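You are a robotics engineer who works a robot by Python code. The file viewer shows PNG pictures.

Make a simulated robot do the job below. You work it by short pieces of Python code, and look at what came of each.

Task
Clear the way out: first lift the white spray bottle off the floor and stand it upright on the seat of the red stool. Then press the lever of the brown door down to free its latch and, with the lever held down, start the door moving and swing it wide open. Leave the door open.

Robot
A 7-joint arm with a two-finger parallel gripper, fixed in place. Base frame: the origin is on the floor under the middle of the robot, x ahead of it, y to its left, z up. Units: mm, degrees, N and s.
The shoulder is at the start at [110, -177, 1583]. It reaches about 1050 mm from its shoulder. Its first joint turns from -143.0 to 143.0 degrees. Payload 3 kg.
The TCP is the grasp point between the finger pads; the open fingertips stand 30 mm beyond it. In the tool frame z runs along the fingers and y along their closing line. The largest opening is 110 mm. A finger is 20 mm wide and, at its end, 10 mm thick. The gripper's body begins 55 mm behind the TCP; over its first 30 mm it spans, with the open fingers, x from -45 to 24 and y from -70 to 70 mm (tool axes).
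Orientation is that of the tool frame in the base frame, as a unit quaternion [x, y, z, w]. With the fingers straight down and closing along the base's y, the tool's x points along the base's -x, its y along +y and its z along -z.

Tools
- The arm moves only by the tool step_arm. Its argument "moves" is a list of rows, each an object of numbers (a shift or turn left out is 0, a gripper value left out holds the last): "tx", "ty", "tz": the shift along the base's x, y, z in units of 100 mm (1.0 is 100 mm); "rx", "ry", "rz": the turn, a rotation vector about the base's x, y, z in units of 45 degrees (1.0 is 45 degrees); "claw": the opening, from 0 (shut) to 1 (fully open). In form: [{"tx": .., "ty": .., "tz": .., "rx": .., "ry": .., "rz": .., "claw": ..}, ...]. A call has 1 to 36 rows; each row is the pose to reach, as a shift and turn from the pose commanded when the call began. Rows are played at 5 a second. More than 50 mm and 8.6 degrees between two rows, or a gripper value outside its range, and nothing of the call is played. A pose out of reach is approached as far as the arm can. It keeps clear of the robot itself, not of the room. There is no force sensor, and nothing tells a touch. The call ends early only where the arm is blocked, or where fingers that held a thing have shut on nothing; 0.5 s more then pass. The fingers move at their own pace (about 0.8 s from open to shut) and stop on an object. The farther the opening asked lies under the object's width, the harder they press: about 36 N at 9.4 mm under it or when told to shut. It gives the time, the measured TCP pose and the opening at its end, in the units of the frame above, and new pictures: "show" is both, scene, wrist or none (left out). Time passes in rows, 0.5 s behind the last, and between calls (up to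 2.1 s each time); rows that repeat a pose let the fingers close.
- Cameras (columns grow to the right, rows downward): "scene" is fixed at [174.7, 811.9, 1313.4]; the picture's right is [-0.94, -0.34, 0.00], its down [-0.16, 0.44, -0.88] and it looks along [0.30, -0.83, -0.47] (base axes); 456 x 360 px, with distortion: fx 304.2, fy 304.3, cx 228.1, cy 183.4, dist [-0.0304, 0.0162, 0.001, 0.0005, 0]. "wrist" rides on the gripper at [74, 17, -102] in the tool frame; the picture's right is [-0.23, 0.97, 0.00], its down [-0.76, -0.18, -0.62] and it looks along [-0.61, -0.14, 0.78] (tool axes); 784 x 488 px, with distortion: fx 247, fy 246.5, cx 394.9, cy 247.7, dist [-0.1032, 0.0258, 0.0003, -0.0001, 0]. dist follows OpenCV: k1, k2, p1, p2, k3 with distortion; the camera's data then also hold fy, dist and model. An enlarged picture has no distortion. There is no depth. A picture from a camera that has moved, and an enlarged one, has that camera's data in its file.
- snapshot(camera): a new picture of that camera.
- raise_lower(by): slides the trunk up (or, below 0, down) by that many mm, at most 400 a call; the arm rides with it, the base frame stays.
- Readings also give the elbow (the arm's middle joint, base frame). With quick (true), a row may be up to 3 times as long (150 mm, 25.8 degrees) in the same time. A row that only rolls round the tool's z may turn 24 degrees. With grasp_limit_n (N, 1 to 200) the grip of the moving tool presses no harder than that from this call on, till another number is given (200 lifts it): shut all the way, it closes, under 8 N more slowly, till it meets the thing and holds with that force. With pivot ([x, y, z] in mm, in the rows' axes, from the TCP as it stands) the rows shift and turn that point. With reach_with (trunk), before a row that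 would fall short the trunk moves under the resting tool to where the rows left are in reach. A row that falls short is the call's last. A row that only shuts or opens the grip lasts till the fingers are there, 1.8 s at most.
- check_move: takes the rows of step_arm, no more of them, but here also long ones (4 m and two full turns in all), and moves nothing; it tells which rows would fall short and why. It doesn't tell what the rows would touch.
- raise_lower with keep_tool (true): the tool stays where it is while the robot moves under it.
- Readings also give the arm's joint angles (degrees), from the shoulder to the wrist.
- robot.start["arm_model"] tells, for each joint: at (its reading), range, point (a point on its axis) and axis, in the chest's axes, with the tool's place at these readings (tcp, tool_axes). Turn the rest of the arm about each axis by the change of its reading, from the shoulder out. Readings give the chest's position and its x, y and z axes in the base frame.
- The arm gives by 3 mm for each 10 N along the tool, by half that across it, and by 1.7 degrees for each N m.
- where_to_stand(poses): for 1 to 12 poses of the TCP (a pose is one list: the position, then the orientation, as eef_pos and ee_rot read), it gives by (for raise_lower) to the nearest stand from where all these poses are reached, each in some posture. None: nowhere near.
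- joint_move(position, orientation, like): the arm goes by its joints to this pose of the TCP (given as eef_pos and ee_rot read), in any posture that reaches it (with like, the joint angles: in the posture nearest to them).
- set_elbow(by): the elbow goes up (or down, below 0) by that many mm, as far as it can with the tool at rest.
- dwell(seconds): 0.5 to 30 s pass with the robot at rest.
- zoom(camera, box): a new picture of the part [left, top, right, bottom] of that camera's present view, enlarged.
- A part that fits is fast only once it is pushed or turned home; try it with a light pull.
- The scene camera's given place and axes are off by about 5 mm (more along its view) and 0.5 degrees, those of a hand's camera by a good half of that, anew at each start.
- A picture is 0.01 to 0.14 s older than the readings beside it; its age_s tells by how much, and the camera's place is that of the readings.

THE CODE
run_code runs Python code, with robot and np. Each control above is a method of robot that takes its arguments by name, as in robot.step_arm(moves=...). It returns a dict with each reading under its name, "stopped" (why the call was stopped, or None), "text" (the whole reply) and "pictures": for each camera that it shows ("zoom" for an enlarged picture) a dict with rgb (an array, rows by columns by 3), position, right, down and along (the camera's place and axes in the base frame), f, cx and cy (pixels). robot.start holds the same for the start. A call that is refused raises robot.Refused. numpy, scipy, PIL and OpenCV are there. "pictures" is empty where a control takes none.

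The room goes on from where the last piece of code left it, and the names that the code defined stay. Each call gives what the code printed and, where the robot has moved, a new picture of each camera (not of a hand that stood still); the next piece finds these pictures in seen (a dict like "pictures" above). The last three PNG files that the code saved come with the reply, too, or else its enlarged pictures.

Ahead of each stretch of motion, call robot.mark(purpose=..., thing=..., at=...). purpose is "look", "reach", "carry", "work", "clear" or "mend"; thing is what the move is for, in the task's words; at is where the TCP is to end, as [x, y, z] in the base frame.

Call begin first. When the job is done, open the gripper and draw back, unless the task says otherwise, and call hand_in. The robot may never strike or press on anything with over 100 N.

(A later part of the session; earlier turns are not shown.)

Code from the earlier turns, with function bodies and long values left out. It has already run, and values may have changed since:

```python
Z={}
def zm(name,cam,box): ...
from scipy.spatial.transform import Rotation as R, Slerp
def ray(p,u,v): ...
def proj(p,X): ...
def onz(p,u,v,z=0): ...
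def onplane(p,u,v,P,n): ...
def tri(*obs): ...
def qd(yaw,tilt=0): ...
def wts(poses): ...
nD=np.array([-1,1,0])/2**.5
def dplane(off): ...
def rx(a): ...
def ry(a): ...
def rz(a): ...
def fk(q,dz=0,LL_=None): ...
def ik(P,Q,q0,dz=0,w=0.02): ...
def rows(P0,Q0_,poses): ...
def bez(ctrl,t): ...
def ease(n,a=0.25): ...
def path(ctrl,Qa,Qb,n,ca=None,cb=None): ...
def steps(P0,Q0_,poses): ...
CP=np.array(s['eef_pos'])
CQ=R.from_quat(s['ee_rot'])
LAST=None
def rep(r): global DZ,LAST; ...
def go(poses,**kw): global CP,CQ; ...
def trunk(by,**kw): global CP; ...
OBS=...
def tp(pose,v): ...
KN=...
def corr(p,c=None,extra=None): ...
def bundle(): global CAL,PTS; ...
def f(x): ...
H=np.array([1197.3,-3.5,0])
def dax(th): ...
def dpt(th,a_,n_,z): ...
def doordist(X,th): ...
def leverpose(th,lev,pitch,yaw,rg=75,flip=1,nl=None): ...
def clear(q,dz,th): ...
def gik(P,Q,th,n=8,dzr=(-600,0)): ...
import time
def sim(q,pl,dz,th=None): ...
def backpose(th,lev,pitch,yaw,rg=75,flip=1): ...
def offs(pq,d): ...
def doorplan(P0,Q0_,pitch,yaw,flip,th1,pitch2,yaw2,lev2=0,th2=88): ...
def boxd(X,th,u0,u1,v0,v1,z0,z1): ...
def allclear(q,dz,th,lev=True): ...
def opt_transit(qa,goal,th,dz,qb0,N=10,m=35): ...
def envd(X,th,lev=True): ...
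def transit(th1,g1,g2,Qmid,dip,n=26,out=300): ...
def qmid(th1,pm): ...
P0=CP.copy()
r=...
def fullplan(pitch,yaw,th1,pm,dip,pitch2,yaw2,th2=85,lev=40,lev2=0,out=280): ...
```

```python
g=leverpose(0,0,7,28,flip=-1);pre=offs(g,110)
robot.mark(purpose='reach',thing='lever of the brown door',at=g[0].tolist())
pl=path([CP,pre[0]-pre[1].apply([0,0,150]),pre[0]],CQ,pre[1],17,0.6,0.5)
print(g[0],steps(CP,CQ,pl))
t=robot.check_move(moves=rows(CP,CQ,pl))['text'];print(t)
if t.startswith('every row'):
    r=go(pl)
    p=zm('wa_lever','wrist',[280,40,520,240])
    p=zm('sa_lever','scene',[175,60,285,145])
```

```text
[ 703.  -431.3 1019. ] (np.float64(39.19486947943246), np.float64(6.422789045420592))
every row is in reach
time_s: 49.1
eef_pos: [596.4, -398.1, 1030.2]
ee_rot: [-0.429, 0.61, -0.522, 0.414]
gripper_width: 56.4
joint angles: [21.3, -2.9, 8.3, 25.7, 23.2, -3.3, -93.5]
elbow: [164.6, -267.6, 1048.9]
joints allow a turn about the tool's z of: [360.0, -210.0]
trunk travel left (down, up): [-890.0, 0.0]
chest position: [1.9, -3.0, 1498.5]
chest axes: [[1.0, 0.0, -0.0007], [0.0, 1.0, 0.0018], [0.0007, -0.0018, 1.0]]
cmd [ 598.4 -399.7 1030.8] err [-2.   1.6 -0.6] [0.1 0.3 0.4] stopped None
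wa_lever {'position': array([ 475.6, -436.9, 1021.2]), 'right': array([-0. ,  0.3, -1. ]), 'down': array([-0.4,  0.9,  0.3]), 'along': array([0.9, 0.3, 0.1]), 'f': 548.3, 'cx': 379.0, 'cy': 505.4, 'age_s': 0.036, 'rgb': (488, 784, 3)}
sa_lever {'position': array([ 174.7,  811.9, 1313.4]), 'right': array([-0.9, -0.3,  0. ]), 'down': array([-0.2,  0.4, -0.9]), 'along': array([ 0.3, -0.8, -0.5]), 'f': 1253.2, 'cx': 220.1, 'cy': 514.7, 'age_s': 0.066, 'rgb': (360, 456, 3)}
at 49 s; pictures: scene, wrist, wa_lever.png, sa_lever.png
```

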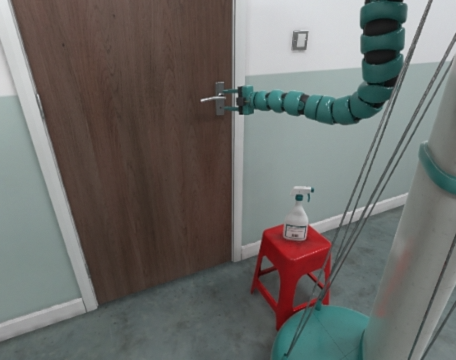

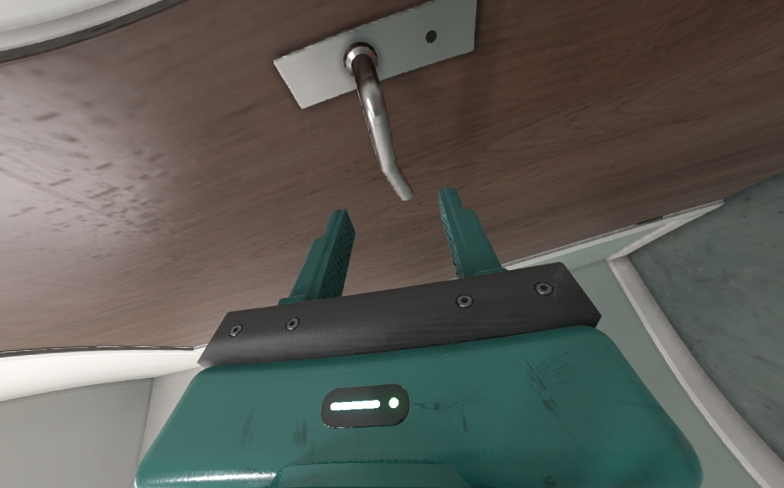

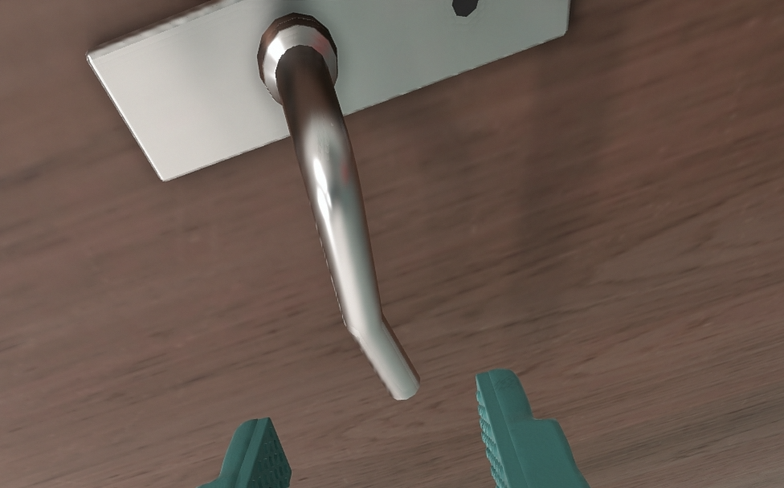

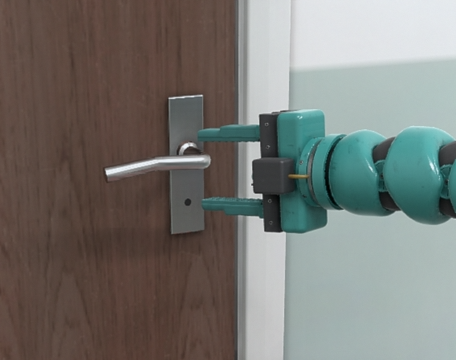

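```python
POSEA=(np.array(LAST['eef_pos']),R.from_quat(LAST['ee_rot']))
p=zm('wa_plate','wrist',[262,0,492,140])
p=zm('wa_low','wrist',[620,170,740,250])
p=zm('sa_lever2','scene',[185,72,261,132])
```

```text
wa_plate {'position': array([ 475.6, -436.9, 1021.2]), 'right': array([-0. ,  0.3, -1. ]), 'down': array([-0.4,  0.9,  0.3]), 'along': array([0.9, 0.3, 0.1]), 'f': 727.9, 'cx': 451.1, 'cy': 812.9, 'age_s': 0.036, 'rgb': (488, 784, 3)}
wa_low {'position': array([ 475.6, -436.9, 1021.2]), 'right': array([-0. ,  0.3, -1. ]), 'down': array([-0.4,  0.9,  0.3]), 'along': array([0.9, 0.3, 0.1]), 'f': 1351.4, 'cx': -1323.3, 'cy': 475.3, 'age_s': 0.036, 'rgb': (488, 784, 3)}
sa_lever2 {'position': array([ 174.7,  811.9, 1313.4]), 'right': array([-0.9, -0.3,  0. ]), 'down': array([-0.2,  0.4, -0.9]), 'along': array([ 0.3, -0.8, -0.5]), 'f': 1806.2, 'cx': 258.5, 'cy': 665.1, 'age_s': 0.066, 'rgb': (360, 456, 3)}
at 49 s; pictures: wa_plate.png, wa_low.png, sa_lever2.png
```

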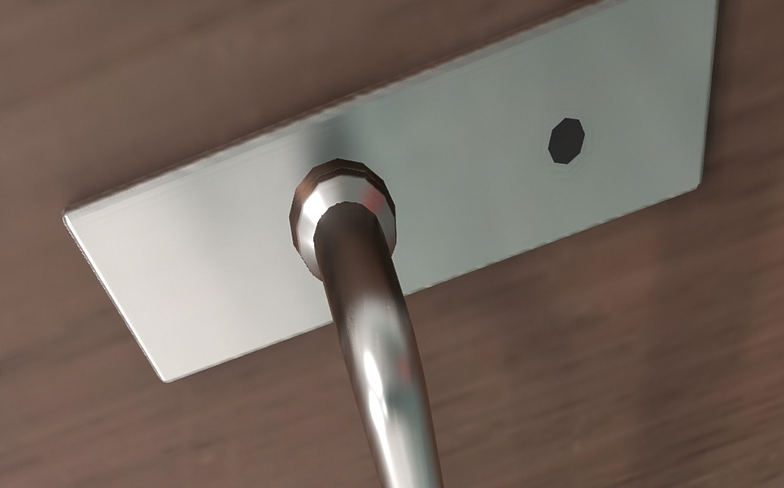

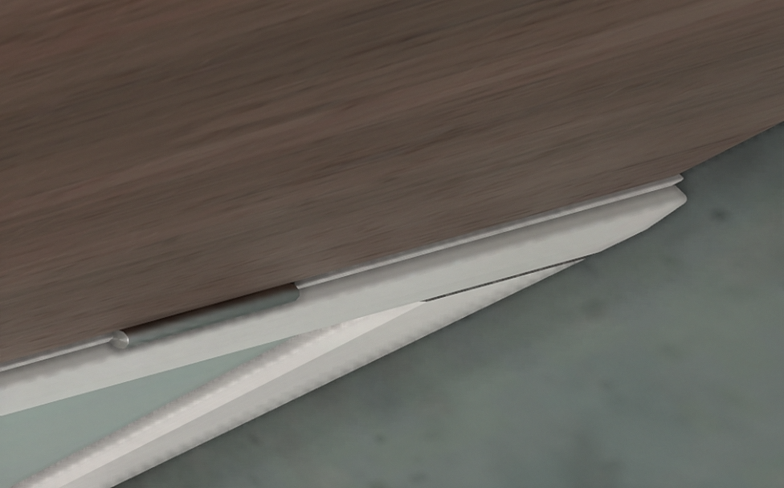

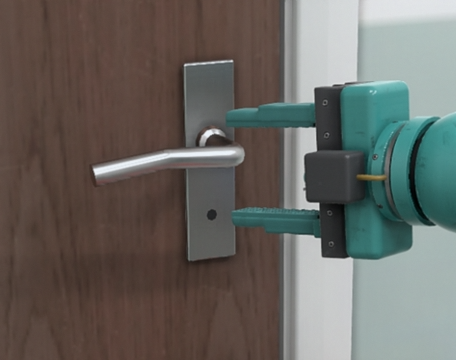

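```python
OBS['key']=[('s_lever',241.5,226.5),('wa_plate',566,141)]
OBS['pTL']=[('s_lever',214,76.5),('wa_plate',167,382)]
OBS['pTR']=[('s_lever',263,73),('wa_plate',65,215)]
OBS['pBL']=[('s_lever',218.5,272.5),('wa_plate',699,187)]
OBS['kink']=[('s_lever',196,171),('wa_lever',364,324)]
OBS['tip'].append(('wa_lever',404,388))
OBS['lowT'].append(('wa_low',120,340))
OBS['F_sk'].append(('wa_low',584,259))
KN.append(('sa_lever2',226.5,118,tp(POSEA,[-10,-33.2,30])));KN.append(('sa_lever2',233,220,tp(POSEA,[-10,33.2,30])))
bundle()
def todoor(X,th=0):
    a,n=dax(th);d=np.array(X)-H;return np.array([d@a,d@n,d[2]])
for n in ('key','pTL','pTR','pBL','kink','tip','hingeT','hingeB','lowT','F_sk','F_skR','F_corner'):print(n,todoor(PTS[n]))
cw=corr(Z['wa_plate']);cs=corr(Z['s_lever'])
print('rose base',todoor(onplane(cw,342,222,PTS['key'],nD)))
print('neck root',todoor(tri((cw,350,243),(cs,243.5,157))[0]))
print('bar',[todoor(onplane(cs,u,v,PTS['kink'],nD)) for u,v in [(215,170.5),(235,169.5),(255,168.5),(274,167)]])
print('edge',todoor(onplane(cs,309,160,PTS['key']-nD*6,nD)))
```

```text
cost 8.633678645923458 [-4.84, -0.16, 4.1, 0.23, 0.05, 0.27, 1.55, -0.25, -4.81, 0.03, -0.09, -0.23]
nozzle [777.2  37.8 259.9]
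lf [794.6  36.1 271.9]
lb [860.2  28.6 268.1]
hingeT [1196.4   -3.3 1093.8]
hingeB [1196.1   -1.6 1003.2]
lowT [1195.    -1.9  293.9]
tip [ 733.4 -394.8 1016. ]
F_sk [1231.2   50.9   -0.1]
F_skR [ 588.4 -592.2    0.1]
F_corner [1534.3  357.6   -0. ]
key [ 686.6 -511.6  964.3]
pTL [ 701.6 -498.  1078.4]
pTR [ 672.8 -527.1 1078.5]
pBL [ 701.2 -497.6  930.3]
kink [ 690.  -429.5 1024. ]
key [720.4   1.8 964.3]
pTL [ 700.2    0.8 1078.4]
pTR [ 741.1    0.6 1078.5]
pBL [700.2   1.4 930.3]
kink [ 660.    57.5 1024. ]
tip [ 604.7   51.3 1016. ]
hingeT [   0.5    0.8 1093.8]
hingeB [  -0.5    2.2 1003.2]
lowT [  0.5   2.7 293.9]
F_sk [-62.4  14.5  -0.1]
F_skR [846.8  14.3   0.1]
F_corner [-493.6   17.    -0. ]
rose base [ 721.1    1.8 1020. ]
neck root [ 719.9    9.  1019.3]
bar [array([ 675. ,   57.5, 1022.6]), array([ 691.1,   57.5, 1021.7]), array([ 707.3,   57.5, 1020.9]), array([ 722.8,   57.5, 1020.5])]
edge [ 782.1   -4.2 1008.5]
at 49 s; pictures: none, as the robot has not moved
```

```python
H=np.array([1195.8,-2.3,0]);RP,ZL,NL=720.5,1019.5,52.
def leverpose(th,lev,pitch,yaw,rg=81,flip=1,nl=None,deep=4,roll=8):
    a,n=dax(th);up=np.array([0,0,1.])
    z=-n*np.cos(np.radians(pitch))-up*np.sin(np.radians(pitch));y=flip*(up*np.cos(np.radians(pitch))-n*np.sin(np.radians(pitch)))
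    z=z*np.cos(np.radians(yaw))-a*np.sin(np.radians(yaw))
    ax=np.cross(-a,-up);Q=R.from_rotvec(ax*np.radians(roll))*R.from_matrix(np.array([np.cross(y,z),y,z]).T)
    Rl=R.from_rotvec(ax*np.radians(lev))
    return dpt(th,RP,NL if nl is None else nl,ZL)+Rl.apply(-a*rg+up*1.5+Q.apply([0,0,deep])),Rl*Q
def F(th,lev):return leverpose(th,lev,7,28,flip=-1)
g=F(0,0);print(g[0])
robot.mark(purpose='reach',thing='lever of the brown door',at=g[0].tolist())
pl=path([CP,offs(g,50)[0],g[0]],CQ,g[1],7,0.5,0.4)
print(steps(CP,CQ,pl))
t=robot.check_move(moves=rows(CP,CQ,pl+[F(0,20),F(0,40)]+[F(t,40) for t in (10,20,30,40)]+[F(40,0)]))['text'];print(t)
if t.startswith('every row'):
    r=go(pl+[(g[0],g[1],0.0)])
    p=zm('wb_lever','wrist',[240,40,560,310])
    p=zm('sb_lever','scene',[175,65,265,135])
```

```text
[ 710.6 -418.9 1020.3]
(np.float64(21.171374604902255), np.float64(1.4070351758793993))
every row is in reach
time_s: 51.5
eef_pos: [711.6, -418.7, 1020.2]
ee_rot: [-0.469, 0.605, -0.531, 0.364]
gripper_width: 15.5
joint angles: [16.6, 3.8, 5.4, 19.9, 13.8, -3.6, -96.8]
elbow: [281.7, -275.7, 1062.9]
joints allow a turn about the tool's z of: [360.0, -210.0]
trunk travel left (down, up): [-890.0, 0.0]
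chest position: [2.7, -2.1, 1497.9]
chest axes: [[1.0, 0.0001, -0.0014], [-0.0001, 1.0, 0.0018], [0.0014, -0.0018, 1.0]]
cmd [ 710.6 -418.9 1020.3] err [ 1.   0.2 -0.1] [ 0.5 -0.2 -0. ] stopped None
wb_lever {'position': array([ 590.3, -455.9, 1025.1]), 'right': array([-0.1,  0.2, -1. ]), 'down': array([-0.3,  0.9,  0.2]), 'along': array([ 0.9,  0.3, -0. ]), 'f': 407.9, 'cx': 382.2, 'cy': 379.9, 'age_s': 0.036, 'rgb': (488, 784, 3)}
sb_lever {'position': array([ 174.7,  811.9, 1313.4]), 'right': array([-0.9, -0.3,  0. ]), 'down': array([-0.2,  0.4, -0.9]), 'along': array([ 0.3, -0.8, -0.5]), 'f': 1532.3, 'cx': 269.2, 'cy': 601.8, 'age_s': 0.066, 'rgb': (360, 456, 3)}
at 52 s; pictures: scene, wrist, wb_lever.png, sb_lever.png
```

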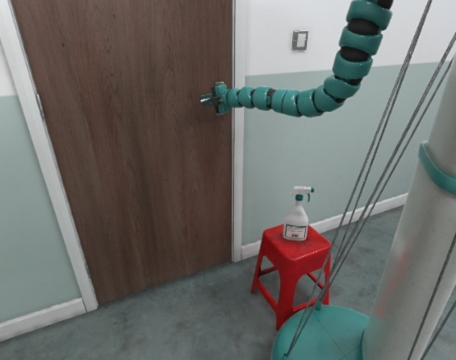

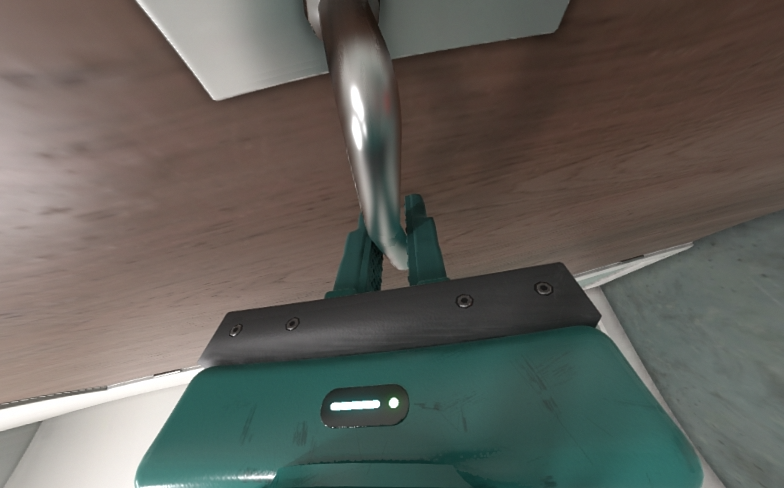

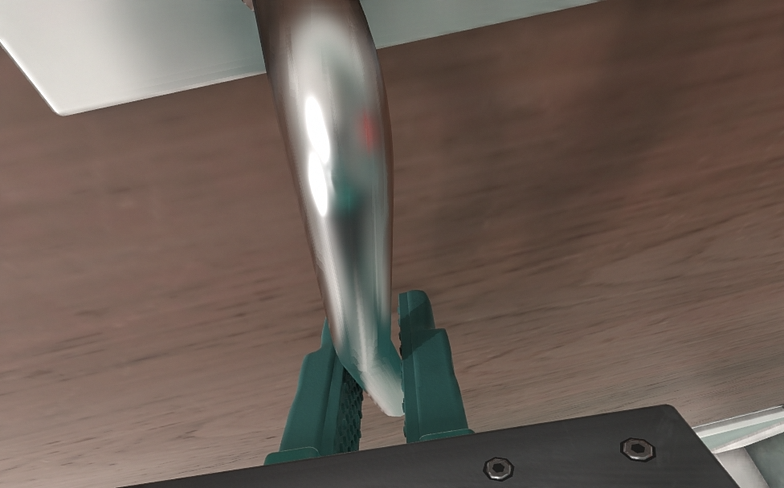

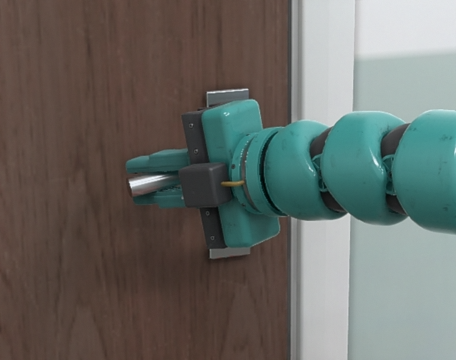

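```python
robot.mark(purpose='work',thing='lever of the brown door',at=F(0,38)[0].tolist())
pl=[F(0,l) for l in (3,8,14,20,26,30.5,33)]
r=go(pl)
def levread(th=0):
    d=todoor(LAST['eef_pos'],th);d0=todoor(F(0,0)[0])
    print('door frame',d,'lever angle',np.degrees(np.arctan2(ZL-d[2],RP-d[0])-np.arctan2(ZL-d0[2],RP-d0[0])),'radius',np.hypot(ZL-d[2],RP-d[0]))
levread()
p=zm('sc_lever','scene',[175,65,265,135])
```

```text
time_s: 53.4
eef_pos: [701.2, -427.2, 974.0]
ee_rot: [0.63, -0.546, 0.535, -0.135]
gripper_width: 15.5
joint angles: [18.5, 4.4, 1.4, 20.1, -13.0, -9.1, -107.9]
elbow: [305.4, -258.1, 1066.4]
joints allow a turn about the tool's z of: [360.0, -150.0]
trunk travel left (down, up): [-890.0, 0.0]
chest position: [1.4, -3.4, 1498.1]
chest axes: [[1.0, -0.0002, -0.0011], [0.0002, 1.0, 0.0019], [0.0011, -0.0019, 1.0]]
cmd [ 701.5 -428.1  975.1] err [-0.3  0.9 -1.1] [ 0.6 -0.2  0. ] stopped None
door frame [650.2  49.3 974. ] lever angle 33.46846957305433 radius 83.75257298265605
sc_lever {'position': array([ 174.7,  811.9, 1313.4]), 'right': array([-0.9, -0.3,  0. ]), 'down': array([-0.2,  0.4, -0.9]), 'along': array([ 0.3, -0.8, -0.5]), 'f': 1532.3, 'cx': 269.2, 'cy': 601.8, 'age_s': 0.049, 'rgb': (360, 456, 3)}
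at 53 s; pictures: scene, wrist, sc_lever.png
```

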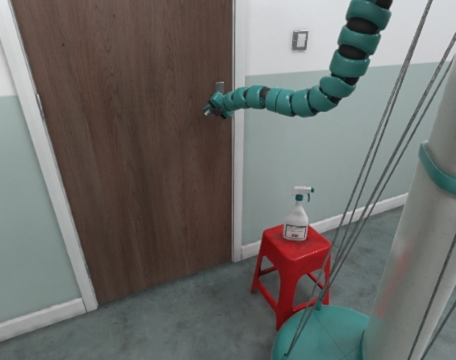

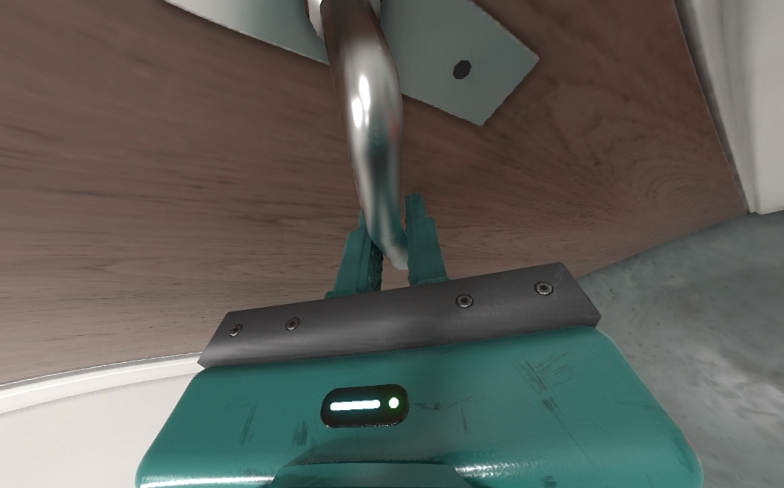

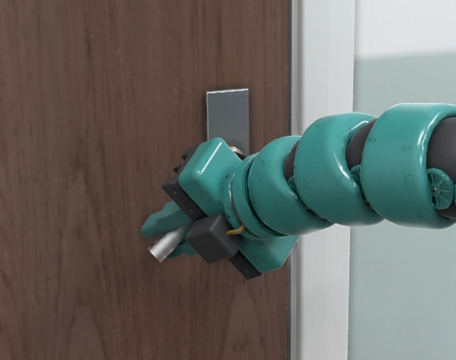

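```python
r=go([F(0,l) for l in (36,38.5,40)])
levread()
```

```text
time_s: 54.3
eef_pos: [695.9, -430.4, 967.3]
ee_rot: [0.655, -0.529, 0.532, -0.087]
gripper_width: 15.5
joint angles: [17.3, 4.4, 1.5, 20.0, -18.7, -10.0, -107.9]
elbow: [307.9, -249.8, 1067.5]
joints allow a turn about the tool's z of: [360.0, -140.0]
trunk travel left (down, up): [-890.0, 0.0]
chest position: [1.7, -3.8, 1498.1]
chest axes: [[1.0, -0.0001, -0.0013], [0.0001, 1.0, 0.0022], [0.0013, -0.0022, 1.0]]
cmd [ 697.3 -432.3  966.9] err [-1.4  1.9  0.4] [ 0.8 -0.6 -0.1] stopped None
door frame [656.2  50.8 967.3] lever angle 39.63039036378887 radius 82.82488196098858
at 54 s; pictures: scene, wrist
```

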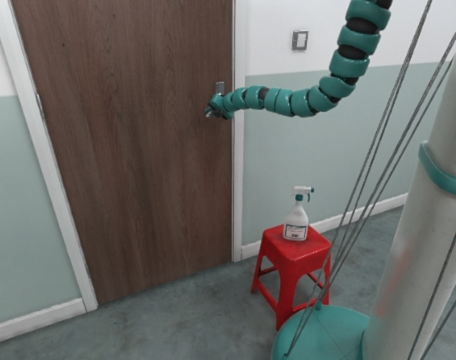

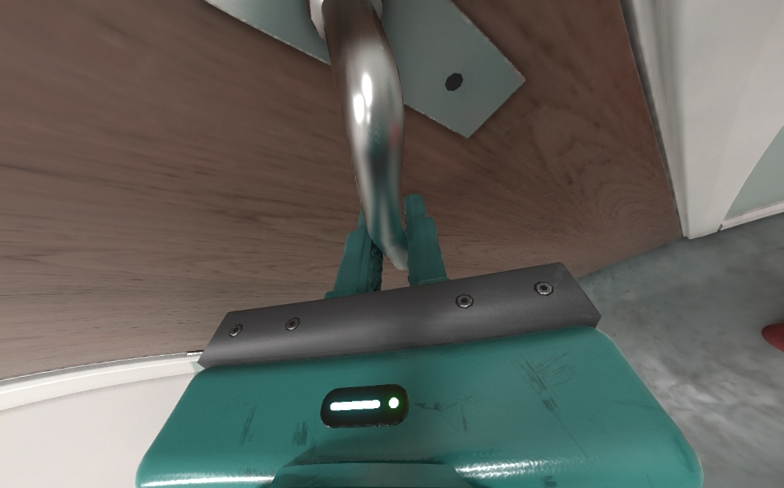

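```python
robot.mark(purpose='work',thing='brown door',at=F(40,40)[0].tolist())
r=go([F(t,40) for t in (0.2,0.5,0.8,1.0)])
print(todoor(r['eef_pos']));levread(1.0)
```

```text
time_s: 55.4
eef_pos: [690.3, -419.6, 967.5]
ee_rot: [0.649, -0.534, 0.535, -0.083]
gripper_width: 15.5
joint angles: [17.7, 3.8, 0.2, 20.7, -23.0, -10.3, -106.0]
elbow: [301.1, -241.3, 1064.4]
joints allow a turn about the tool's z of: [360.0, -140.0]
trunk travel left (down, up): [-890.0, 0.0]
chest position: [1.4, -2.9, 1497.5]
chest axes: [[1.0, 0.0, -0.0015], [0.0, 1.0, 0.002], [0.0015, -0.002, 1.0]]
cmd [ 689.8 -423.5  966.9] err [0.5 3.9 0.6] [ 0.7 -1.  -0.1] stopped None
[652.5  62.4 967.5]
door frame [653.5  51.  967.5] lever angle 38.380879120854566 radius 84.80586244713423
at 55 s; pictures: scene, wrist
```

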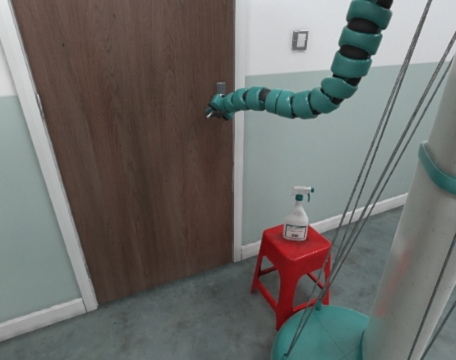

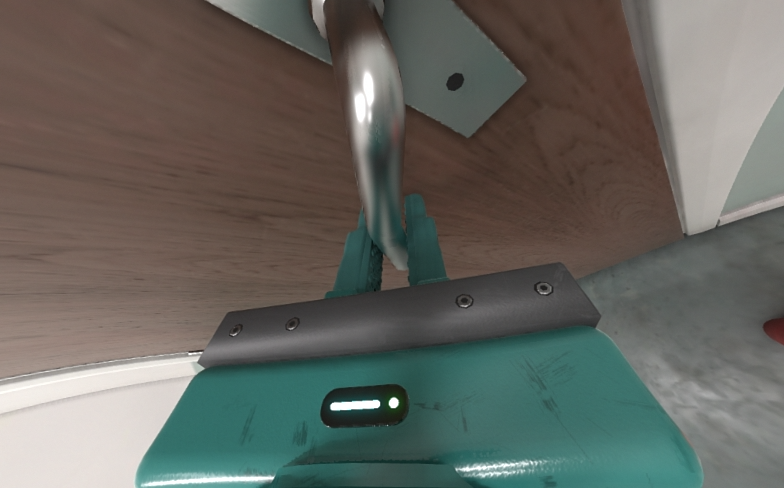

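```python
for X in (onz(corr(Z['s_stool']),94,245),onz(corr(Z['w_stool']),365,357),onz(corr(Z['w_stool']),380,353),onz(corr(Z['w_stool']),349,346)):print(X,np.linalg.norm(X-H))
NB=-6-42-58.
def backpose(th,lev,pitch,yaw,rg=81,flip=1):return leverpose(th,lev,180-pitch,yaw,rg,flip,NB)
def restplan(th1,pm,dip,pitch2,yaw2,th2=85,lev2=0,out=290):
    pl=[F(t,40) for t in np.linspace(1,th1,7)[1:]]
    g1=F(th1,0);g2=backpose(th1,0,pitch2,yaw2)
    pl+=[F(th1,20),g1]+transit(th1,g1,g2,qmid(th1,pm),dip,n=12,out=out)+[g2]
    pl+=[backpose(t,lev2,pitch2,yaw2) for t in np.linspace(th1,th2,8)]+[backpose(th2,0,pitch2,yaw2),offs(backpose(th2,0,pitch2,yaw2),100)]
    return pl
for th1 in (36,39,42):
  for args in [(50,260,15,25),(45,220,15,25),(50,260,15,25,85,35)]:
    print(th1,args,robot.check_move(moves=rows(CP,CQ,restplan(th1,*args)))['text'])
q=np.array(LAST['joint angles']);ths=np.linspace(2,42,21);o=sim(q,[F(t,40) for t in ths],0,ths);print(o[:4])
```

```text
[ 457.4 -350.3    0. ] 816.2609210220487
[ 468.8 -385.6    0. ] 821.876696778436
[ 468.9 -371.3    0. ] 815.1552940395959
[ 456.9 -399.8    0. ] 839.0467804786246
36 (50, 260, 15, 25) every row is in reach
36 (45, 220, 15, 25) would fall short: row 17, 18, 19, 20, 21, 22, 23, 24, 32 (row 17: joint 3 at its end (1 is at the shoulder); short by 37.0 mm and 11.0 degrees; another posture of the arm reaches the last pose; with reach_with the robot looks for a place from which the rows are in reach)
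36 (50, 260, 15, 25, 85, 35) would fall short: row 32 (row 32: joint 3, 5 at its end (1 is at the shoulder); short by 35.0 mm and 0.0 degrees; another posture of the arm reaches the last pose; with reach_with the robot looks for a place from which the rows are in reach)
39 (50, 260, 15, 25) every row is in reach
39 (45, 220, 15, 25) every row is in reach
39 (50, 260, 15, 25, 85, 35) would fall short: row 32 (row 32: joint 3, 5 at its end (1 is at the shoulder); short by 35.0 mm and 0.0 degrees; another posture of the arm reaches the last pose; with reach_with the robot looks for a place from which the rows are in reach)
42 (50, 260, 15, 25) would fall short: row 13 (row 13: the arm would meet the robot's body; short by 19.0 mm and 5.0 degrees; another posture of the arm reaches the last pose; with reach_with the robot looks for a place from which the rows are in reach)
42 (45, 220, 15, 25) would fall short: row 13 (row 13: the arm would meet the robot's body; short by 21.0 mm and 5.0 degrees; another posture of the arm reaches the last pose; with reach_with the robot looks for a place from which the rows are in reach)
42 (50, 260, 15, 25, 85, 35) would fall short: row 13, 32 (row 13: the arm would meet the robot's body; short by 19.0 mm and 5.0 degrees; another posture of the arm reaches the last pose; with reach_with the robot looks for a place from which the rows are in reach)
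(array([-27.9,  12.7, -15.2,   8.9, -79.4, -38.4, -16. ]), np.float64(0.0), 99, 10)
at 55 s; pictures: scene, wrist
```

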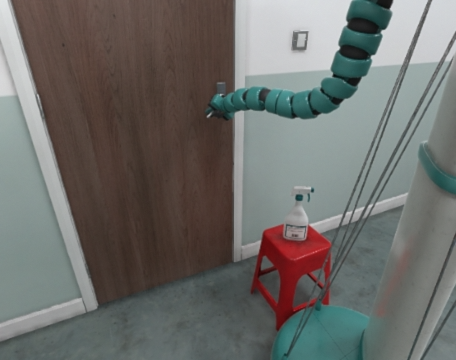

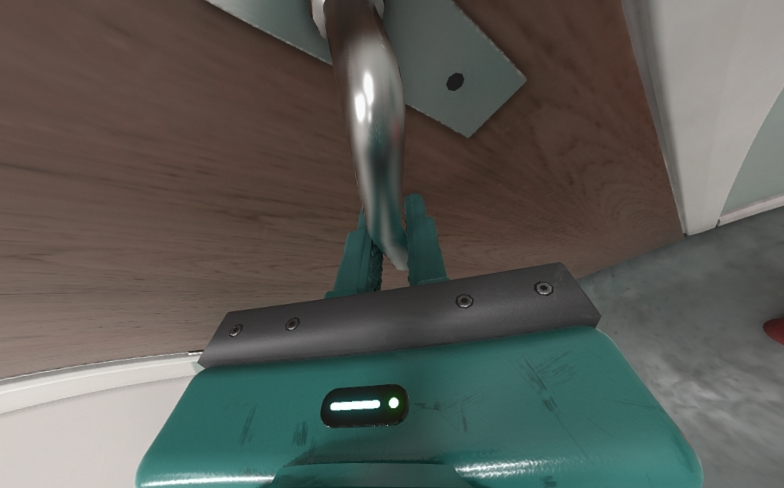

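```python
TH1=39.
robot.mark(purpose='work',thing='brown door',at=F(TH1,39)[0].tolist())
ths=1+(TH1-1)*ease(24)
pl=[F(t,40 if t<6 else 39) for t in ths]
t=robot.check_move(moves=rows(CP,CQ,pl))['text'];print(t,steps(CP,CQ,pl))
if t.startswith('every row'):
    r=go(pl);levread(TH1)
```

```text
every row is in reach (np.float64(22.74802652087239), np.float64(1.9826086956521949))
time_s: 60.6
eef_pos: [538.1, -19.9, 969.3]
ee_rot: [-0.436, 0.717, -0.536, -0.092]
gripper_width: 15.5
joint angles: [-23.0, 9.3, -18.0, 11.9, -92.8, -36.4, -23.0]
elbow: [274.9, 69.7, 1124.4]
joints allow a turn about the tool's z of: [200.0, -190.0]
trunk travel left (down, up): [-890.0, 0.0]
chest position: [3.8, 0.6, 1498.6]
chest axes: [[1.0, 0.0, -0.0019], [0.0, 1.0, 0.0003], [0.0019, -0.0003, 1.0]]
cmd [538.7 -22.6 968. ] err [-0.6  2.7  1.3] [-0.2 -0.9 -0.2] stopped None
door frame [655.9  51.2 969.3] lever angle 38.428374113929586 radius 81.78296309174758
at 61 s; pictures: scene, wrist
```

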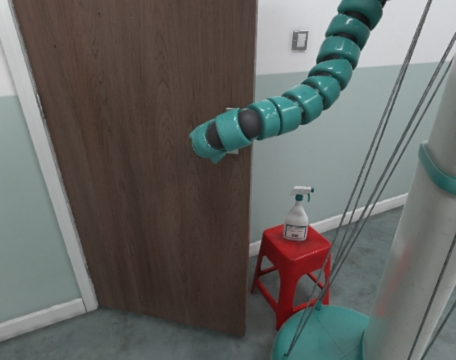

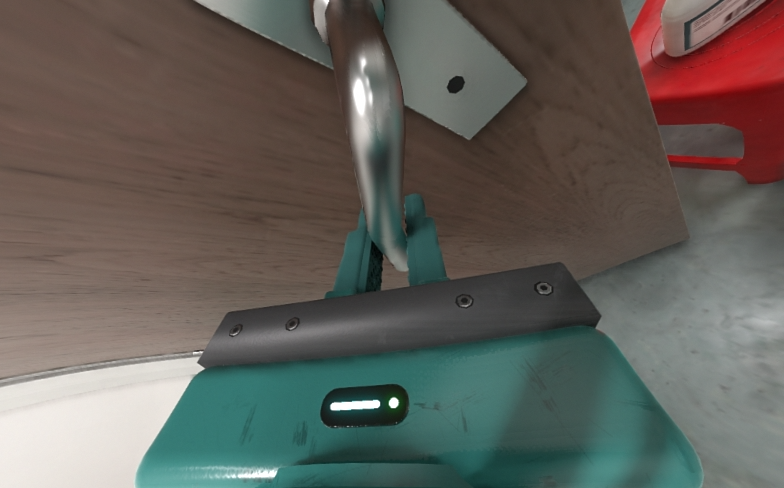

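```python
p=zm('sd_edge','scene',[210,90,300,170])
p=zm('sd_foot','scene',[205,285,295,355])
```

```text
sd_edge {'position': array([ 174.7,  811.9, 1313.4]), 'right': array([-0.9, -0.3,  0. ]), 'down': array([-0.2,  0.4, -0.9]), 'along': array([ 0.3, -0.8, -0.5]), 'f': 1359.3, 'cx': 107.2, 'cy': 419.4, 'age_s': 0.048, 'rgb': (360, 456, 3)}
sd_foot {'position': array([ 174.7,  811.9, 1313.4]), 'right': array([-0.9, -0.3,  0. ]), 'down': array([-0.2,  0.4, -0.9]), 'along': array([ 0.3, -0.8, -0.5]), 'f': 1529.5, 'cx': 117.3, 'cy': -510.6, 'age_s': 0.048, 'rgb': (360, 456, 3)}
at 61 s; pictures: sd_edge.png, sd_foot.png
```

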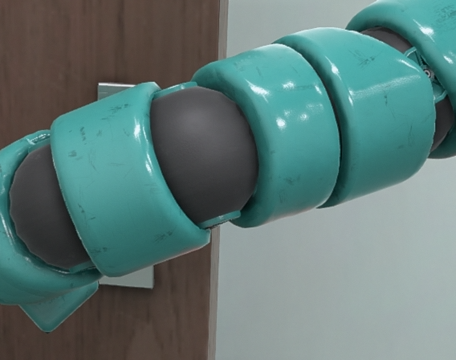

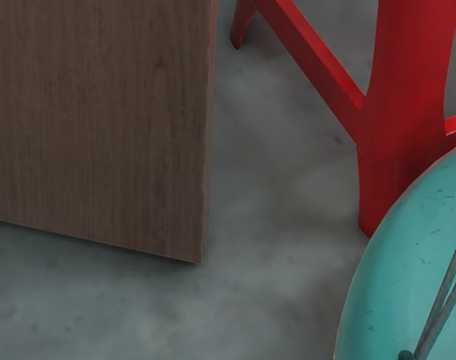

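```python
a1,n1=dax(TH1)
c=corr(Z['sd_edge'])
for u,v,u2 in [(219.5,10,228.5),(208,340,216.5)]:
    X=onplane(c,u,v,dpt(TH1,0,-6,0),n1);print(todoor(X,TH1),todoor(onplane(c,u2,v,X,a1),TH1))
print(todoor(onplane(corr(Z['sd_foot']),201,263,dpt(TH1,0,-6,0),n1),TH1))
GP=np.array([[x,y,z] for x in(-10,10) for y in(-33,-22,22,33) for z in(30,15,0,-25,-50)]+[[x,y,z] for x in(-45,-10,24) for y in(-65,-30,0,30,65) for z in(-55,-95)]+[[74+x,17+y,-102+z] for x in(-15,22) for y in(-18,18) for z in(-25,12)]+[[48*np.cos(t),48*np.sin(t),z] for t in np.arange(0,6.28,.785) for z in(-140,-195)],float)
def gclear(pq,th):
    X=pq[0]+pq[1].apply(GP)
    return min(boxd(X,th,0,784,-48,-6,0,2100).min(),boxd(X,th,600,731,-116,64,1007,1033).min(),boxd(X,th,780,797,-40,-14,1005,1035).min())
from scipy.interpolate import CubicSpline
from scipy.spatial.transform import RotationSpline
def transit2(th1,g1,g2,pm,dip,amid,n=26,back=75):
    a,nn=dax(th1);p1=offs(g1,58)[0];p2=offs(g2,back)[0]
    d1=todoor(p1,th1);d2=todoor(p2,th1)
    W_=[g1[0],p1,dpt(th1,775,105,ZL-dip*.45),dpt(th1,amid,-27,ZL-dip),dpt(th1,785,-165,ZL-dip*.5),p2]
    u=np.r_[0,np.cumsum(np.linalg.norm(np.diff(W_,axis=0),axis=1))];L=u[-1];u/=L
    cs_=CubicSpline(u,W_,bc_type=((1,-g1[1].apply([0,0,1])*L),(2,np.zeros(3))))
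    sl=Slerp([0,u[1]*.8,u[3],1],R.concatenate([g1[1],g1[1],qmid(th1,pm),g2[1]]))
    ts=ease(n,0.12) if n>16 else np.linspace(0,1,n+1)[1:]
    return [(cs_(t),sl(min(t,1))) for t in ts]
q=np.array(LAST['joint angles']);qa=sim(q,[F(TH1,l) for l in (30,20,10,0)],0,TH1)[0]
g1=F(TH1,0)
for pitch2,yaw2 in ((15,25),(15,20)):
  g2=backpose(TH1,0,pitch2,yaw2)
  for pm,dip,amid in ((45,150,870),(50,180,870),(45,190,870),(55,200,875)):
    tr=transit2(TH1,g1,g2,pm,dip,amid)
    o=sim(qa,tr,0,TH1)
    print(pitch2,yaw2,pm,dip,amid,np.round(steps(*g1,tr),1),[round(gclear(p,TH1)) for p in tr[3:]],o[1:4],np.round(o[0]))
    pl=[F(TH1,20),g1]+transit2(TH1,g1,g2,pm,dip,amid,n=16)+[g2]+[backpose(t,35,pitch2,yaw2) for t in np.linspace(TH1,85,8)]+[backpose(85,0,pitch2,yaw2),offs(backpose(85,0,pitch2,yaw2),100)]
    print('    ',robot.check_move(moves=rows(CP,CQ,pl))['text'][:170])
```

```text
[ 781.6   -6.  1130.2] [ 781.6  -46.5 1122.5]
[781.3  -6.  889.1] [781.3 -49.  870. ]
[780.8  -6.    3.4]
15 25 45 150 870 [37.8  6.4] [18, 23, 23, 26, 51, 64, 49, 37, 36, 40, 41, 38, 37, 47, 63, 73, 49, 32, 24, 22, 21, 24, 27] (np.float64(14.9), 127, 104) [  39.    6.    4.   21.   84.  -38. -172.]
     would fall short: row 13, 18, 19 (row 13: joint 3 at its end (1 is at the shoulder); short by 32.0 mm and 6.0 degrees; another posture of the arm reaches the last pose; w
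15 25 50 180 870 [40.4  6.6] [19, 24, 24, 36, 65, 63, 48, 36, 35, 40, 41, 37, 36, 47, 64, 79, 60, 39, 25, 22, 21, 23, 27] (np.float64(0.3), 119, 88) [ -8.   3.  31.  13. -46.  32. -10.]
     would fall short: row 13, 18, 19 (row 13: joint 3 at its end (1 is at the shoulder); short by 19.0 mm and 4.0 degrees; another posture of the arm reaches the last pose; w
15 25 45 190 870 [41.3  6.4] [19, 25, 25, 39, 69, 63, 48, 37, 36, 40, 41, 37, 37, 48, 65, 79, 63, 41, 26, 22, 21, 23, 27] (np.float64(0.0), 127, 22) [-16.   2.  34.  11. -37.  32. -13.]
     would fall short: row 29 (row 29: joint 3, 5 at its end (1 is at the shoulder); short by 33.0 mm and 0.0 degrees; another posture of the arm reaches the last pose; with r
15 25 55 200 875 [42.6  6.8] [19, 25, 26, 45, 76, 62, 47, 38, 39, 45, 46, 42, 39, 48, 64, 79, 68, 45, 27, 22, 20, 23, 27] (np.float64(0.1), 115, 86) [ -6.   3.  31.  13. -47.  32.  -9.]
     would fall short: row 13, 18, 19 (row 13: joint 3 at its end (1 is at the shoulder); short by 13.0 mm and 3.0 degrees; another posture of the arm reaches the last pose; w
15 20 45 150 870 [38.   6.8] [18, 23, 23, 27, 52, 64, 48, 37, 36, 40, 41, 38, 37, 48, 64, 70, 47, 30, 25, 22, 22, 25, 28] (np.float64(0.1), 127, 65) [ -2.   7.  28.  12. -58.  35.  -9.]
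     would fall short: row 13, 17, 18, 19 (row 13: joint 3 at its end (1 is at the shoulder); short by 34.0 mm and 7.0 degrees; another posture of the arm reaches the last pos
15 20 50 180 870 [40.6  6.9] [19, 24, 24, 37, 66, 63, 47, 36, 35, 40, 41, 37, 37, 48, 64, 79, 58, 38, 25, 22, 22, 25, 28] (np.float64(22.5), 119, 87) [  36.    8.    6.   19.   85.  -39. -172.]
     would fall short: row 13, 17, 18, 19 (row 13: joint 3 at its end (1 is at the shoulder); short by 21.0 mm and 5.0 degrees; another posture of the arm reaches the last pos
15 20 45 190 870 [41.5  6.7] [19, 25, 25, 40, 70, 63, 47, 36, 36, 40, 41, 37, 37, 48, 65, 80, 60, 39, 26, 23, 22, 25, 28] (np.float64(0.0), 127, 24) [-18.   5.  33.   8. -46.  36. -15.]
     would fall short: row 29 (row 29: joint 3, 5 at its end (1 is at the shoulder); short by 53.0 mm and 0.0 degrees; another posture of the arm reaches the last pose; with r
15 20 55 200 875 [42.8  7. ] [19, 25, 26, 45, 75, 61, 46, 38, 40, 45, 46, 41, 39, 49, 64, 79, 66, 43, 27, 22, 22, 25, 28] (np.float64(0.2), 115, 125) [ -8.   6.  30.  11. -53.  35. -12.]
     would fall short: row 13, 17, 18, 19 (row 13: joint 3 at its end (1 is at the shoulder); short by 22.0 mm and 5.0 degrees; another posture of the arm reaches the last pos
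at 61 s; pictures: scene, wrist
```

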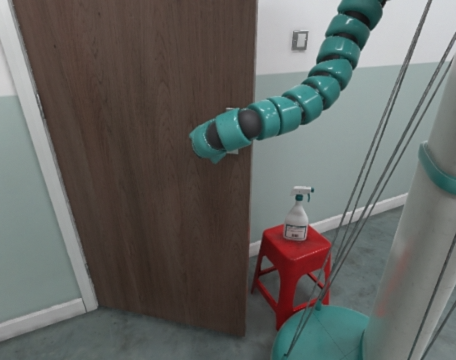

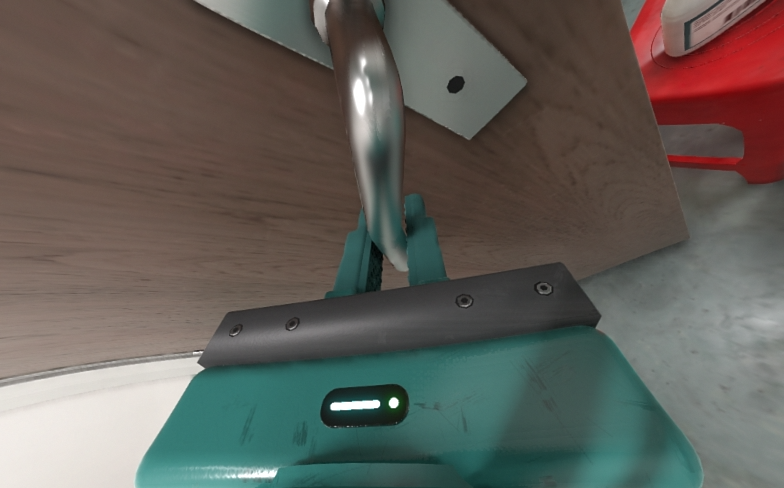

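```python
robot.mark(purpose='clear',thing='lever of the brown door',at=F(TH1,0)[0].tolist())
pl=[F(TH1,l) for l in (35,29,22,15,8,3,0.5)]
r=go(pl+[(*F(TH1,0),0.4)]);levread(TH1)
```

```text
time_s: 62.8
eef_pos: [554.4, -17.6, 1020.1]
ee_rot: [-0.242, 0.726, -0.623, 0.161]
gripper_width: 43.8
joint angles: [-32.2, 7.9, -14.2, 13.8, -104.2, -34.5, 6.3]
elbow: [247.5, 59.5, 1098.6]
joints allow a turn about the tool's z of: [160.0, -190.0]
trunk travel left (down, up): [-890.0, 0.0]
chest position: [1.6, -1.7, 1496.6]
chest axes: [[1.0, 0.0, -0.0012], [0.0, 1.0, 0.0004], [0.0012, -0.0004, 1.0]]
cmd [ 556.5  -20.7 1020.3] err [-2.1  3.1 -0.2] [-0.1  0.1 -0.2] stopped None
door frame [ 639.5   51.8 1020.1] lever angle 0.1378309685671486 radius 81.01659262035929
at 63 s; pictures: scene, wrist
```

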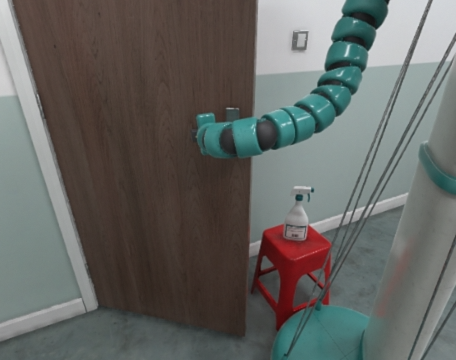

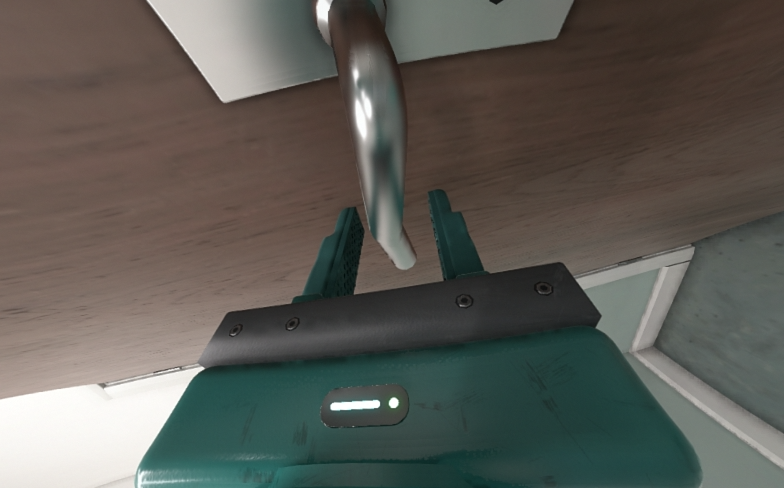

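```python
qa=np.array(LAST['joint angles']);g1=(CP.copy(),CQ)
for pitch2,yaw2 in ((15,25),(10,30),(20,30)):
  g2=backpose(TH1,0,pitch2,yaw2)
  for pm,dip,amid in ((45,190,870),(42,205,872),(48,220,872)):
    tr=transit2(TH1,g1,g2,pm,dip,amid,back=85)
    o=sim(qa,tr,0,TH1)
    print(pitch2,yaw2,pm,dip,amid,np.round(steps(*g1,tr),1),min(round(gclear(p,TH1)) for p in tr[4:]),o[1:4],np.round(o[0]))
    pl=tr+[g2]+[backpose(t,35,pitch2,yaw2) for t in np.linspace(TH1,86,6)]+[backpose(86,0,pitch2,yaw2),offs(backpose(86,0,pitch2,yaw2),60),offs(backpose(86,0,pitch2,yaw2),130)]
    print('    ',robot.check_move(moves=rows(CP,CQ,pl))['text'][:150])
```

```text
15 25 45 190 870 [41.3  6.4] 25 (np.float64(0.0), 127, 22) [-15.   2.  35.  11. -38.  32. -13.]
     would fall short: row 36 (row 36: joint 3, 5 at its end (1 is at the shoulder); short by 48.0 mm and 0.0 degrees; another posture of the arm reaches t
15 25 42 205 872 [42.8  6.3] 25 (np.float64(16.1), 133, 32) [ -78.  -24.   36.   11. -123.  -25.  138.]
     would fall short: row 36 (row 36: joint 3, 5 at its end (1 is at the shoulder); short by 48.0 mm and 0.0 degrees; another posture of the arm reaches t
15 25 48 220 872 [44.3  6.5] 26 (np.float64(0.0), 124, 18) [-17.   1.  35.  10. -36.  32. -13.]
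     would fall short: row 36 (row 36: joint 3, 5 at its end (1 is at the shoulder); short by 48.0 mm and 0.0 degrees; another posture of the arm reaches t
10 30 45 190 870 [40.8  6.3] 24 (np.float64(0.0), 127, 20) [-18.  -1.  35.  11. -25.  30. -15.]
     would fall short: row 32, 33, 34, 35, 36 (row 32: joint 5 at its end (1 is at the shoulder); short by 51.0 mm and 5.0 degrees; another posture of the 
10 30 42 205 872 [42.3  6.1] 25 (np.float64(9.2), 134, 30) [ -76.  -24.   36.   12. -116.  -24.  131.]
     would fall short: row 32, 33, 34, 35, 36 (row 32: joint 5 at its end (1 is at the shoulder); short by 51.0 mm and 5.0 degrees; another posture of the 
10 30 48 220 872 [43.8  6.4] 26 (np.float64(0.0), 124, 17) [-22.  -2.  36.  11. -21.  30. -16.]
     would fall short: row 32, 33, 34, 35, 36 (row 32: joint 5 at its end (1 is at the shoulder); short by 51.0 mm and 5.0 degrees; another posture of the 
20 30 45 190 870 [41.3  6.3] 23 (np.float64(0.0), 126, 22) [ -6.   0.  35.  16. -39.  28.  -8.]
     would fall short: row 36 (row 36: joint 3, 4 at its end (1 is at the shoulder); short by 35.0 mm and 0.0 degrees; another posture of the arm reaches t
20 30 42 205 872 [42.8  6.2] 24 (np.float64(0.0), 132, 24) [ -7.   0.  36.  16. -37.  28.  -9.]
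     would fall short: row 36 (row 36: joint 3, 4 at its end (1 is at the shoulder); short by 35.0 mm and 0.0 degrees; another posture of the arm reaches t
20 30 48 220 872 [44.3  6.4] 24 (np.float64(0.0), 124, 18) [ -7.   0.  36.  16. -38.  28.  -8.]
     would fall short: row 36 (row 36: joint 3, 4 at its end (1 is at the shoulder); short by 35.0 mm and 0.0 degrees; another posture of the arm reaches t
at 63 s; pictures: scene, wrist
```

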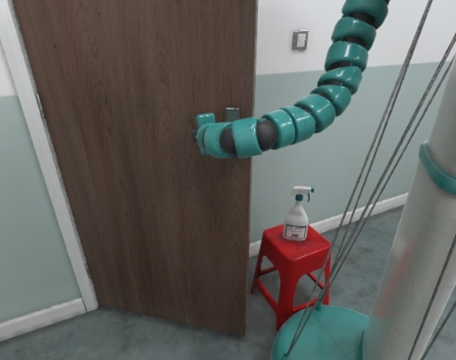

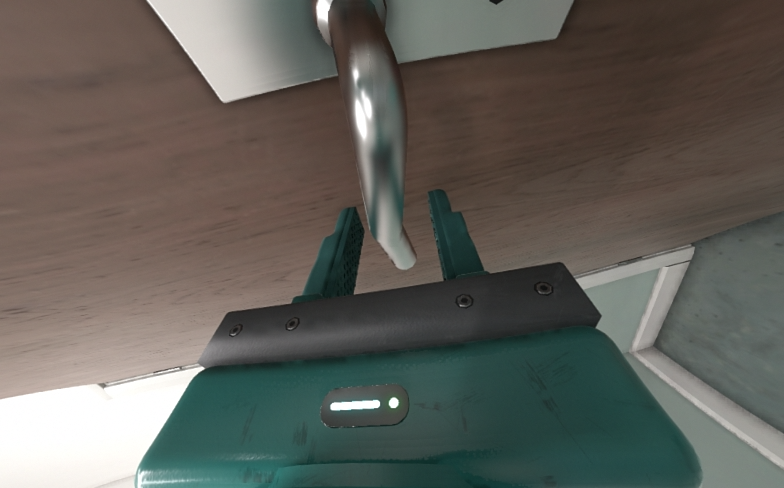

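```python
P2,Y2=18,27
def B(th,lev):return backpose(th,lev,P2,Y2)
g2=B(TH1,0)
tr=transit2(TH1,g1,g2,46,205,872,n=28,back=85)
print(min(round(gclear(p,TH1)) for p in tr[5:]),sim(qa,tr,0,TH1)[:4])
t=robot.check_move(moves=rows(CP,CQ,tr+[g2]+[B(t,35) for t in np.linspace(TH1,86,5)]+[B(86,0),offs(B(86,0),60)]))['text'];print(t)
if t.startswith('every row'):
    robot.mark(purpose='reach',thing='lever of the brown door',at=g2[0].tolist())
    r=go(tr)
```

```text
24 (array([-11.3,   1.1,  35.2,  13.3, -37.8,  30.1, -10.4]), np.float64(0.0), 127, 19)
every row is in reach
time_s: 69.5
eef_pos: [542.9, -243.3, 1050.6]
ee_rot: [0.806, -0.132, 0.103, -0.567]
gripper_width: 43.8
joint angles: [6.6, 3.9, 28.0, 17.3, -55.5, 31.3, -2.7]
elbow: [254.7, -406.5, 1145.5]
joints allow a turn about the tool's z of: [180.0, -170.0]
trunk travel left (down, up): [-890.0, 0.0]
chest position: [1.5, -3.4, 1499.1]
chest axes: [[1.0, 0.0, -0.0012], [0.0, 1.0, 0.0021], [0.0012, -0.0021, 1.0]]
cmd [ 544.9 -246.3 1048.2] err [-2.   3.   2.4] [ 0.  -0.1  0.3] stopped None
at 70 s; pictures: scene, wrist
```

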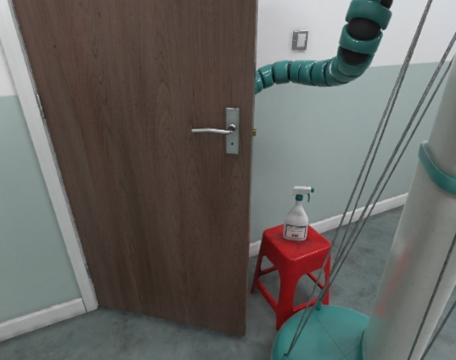

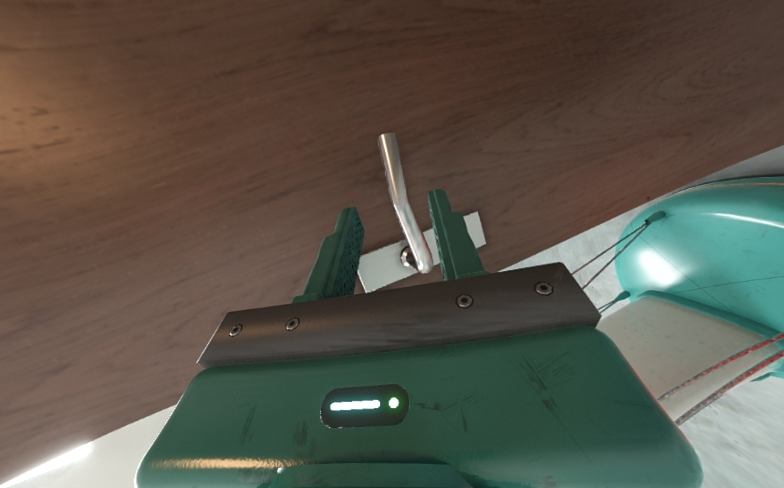

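```python
p=zm('we_lever','wrist',[290,115,550,305])
c=corr(p)
for n,(a_,n_,z) in dict(tip=(604.5,-54-49.4,1016),kink=(660,-54-55.6,1024),pTL=(700,-53.3,1078.4),pTR=(741,-53.3,1078.4),pBL=(700,-53.3,930.3),pBR=(741,-53.3,930.3)).items():
    print(n,proj(c,dpt(TH1,a_,n_,z)))
p=zm('se_lever','scene',[180,95,270,165]);c=corr(p)
for n,(a_,n_,z) in dict(tip=(604.5,49.4,1016),key=(720.3,-.3,964.3),pTL=(700,-.7,1078.4),pBR=(741,-.7,930.3)).items():
    print(n,proj(c,dpt(TH1,a_,n_,z)))
```

```text
we_lever {'position': array([ 577.9, -364.5, 1069.5]), 'right': array([-0.3, -0.2, -0.9]), 'down': array([-0.9, -0.2,  0.4]), 'along': array([-0.3,  0.9, -0.1]), 'f': 595.9, 'cx': 324.4, 'cy': 343.4, 'age_s': 0.023, 'rgb': (488, 784, 3)}
tip [302.6  52.5]
kink [340.7 229.2]
pTL [220.8 370.2]
pTR [255.6 456.8]
pBL [531.8 249.3]
pBR [554.4 333.4]
se_lever {'position': array([ 174.7,  811.9, 1313.4]), 'right': array([-0.9, -0.3,  0. ]), 'down': array([-0.2,  0.4, -0.9]), 'along': array([ 0.3, -0.8, -0.5]), 'f': 1536.6, 'cx': 243.7, 'cy': 450.4, 'age_s': 0.053, 'rgb': (360, 456, 3)}
tip [ 65.6 182.8]
key [266.2 249.1]
pTL [234.6  70.3]
pBR [297.1 300.6]
at 70 s; pictures: we_lever.png, se_lever.png
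```

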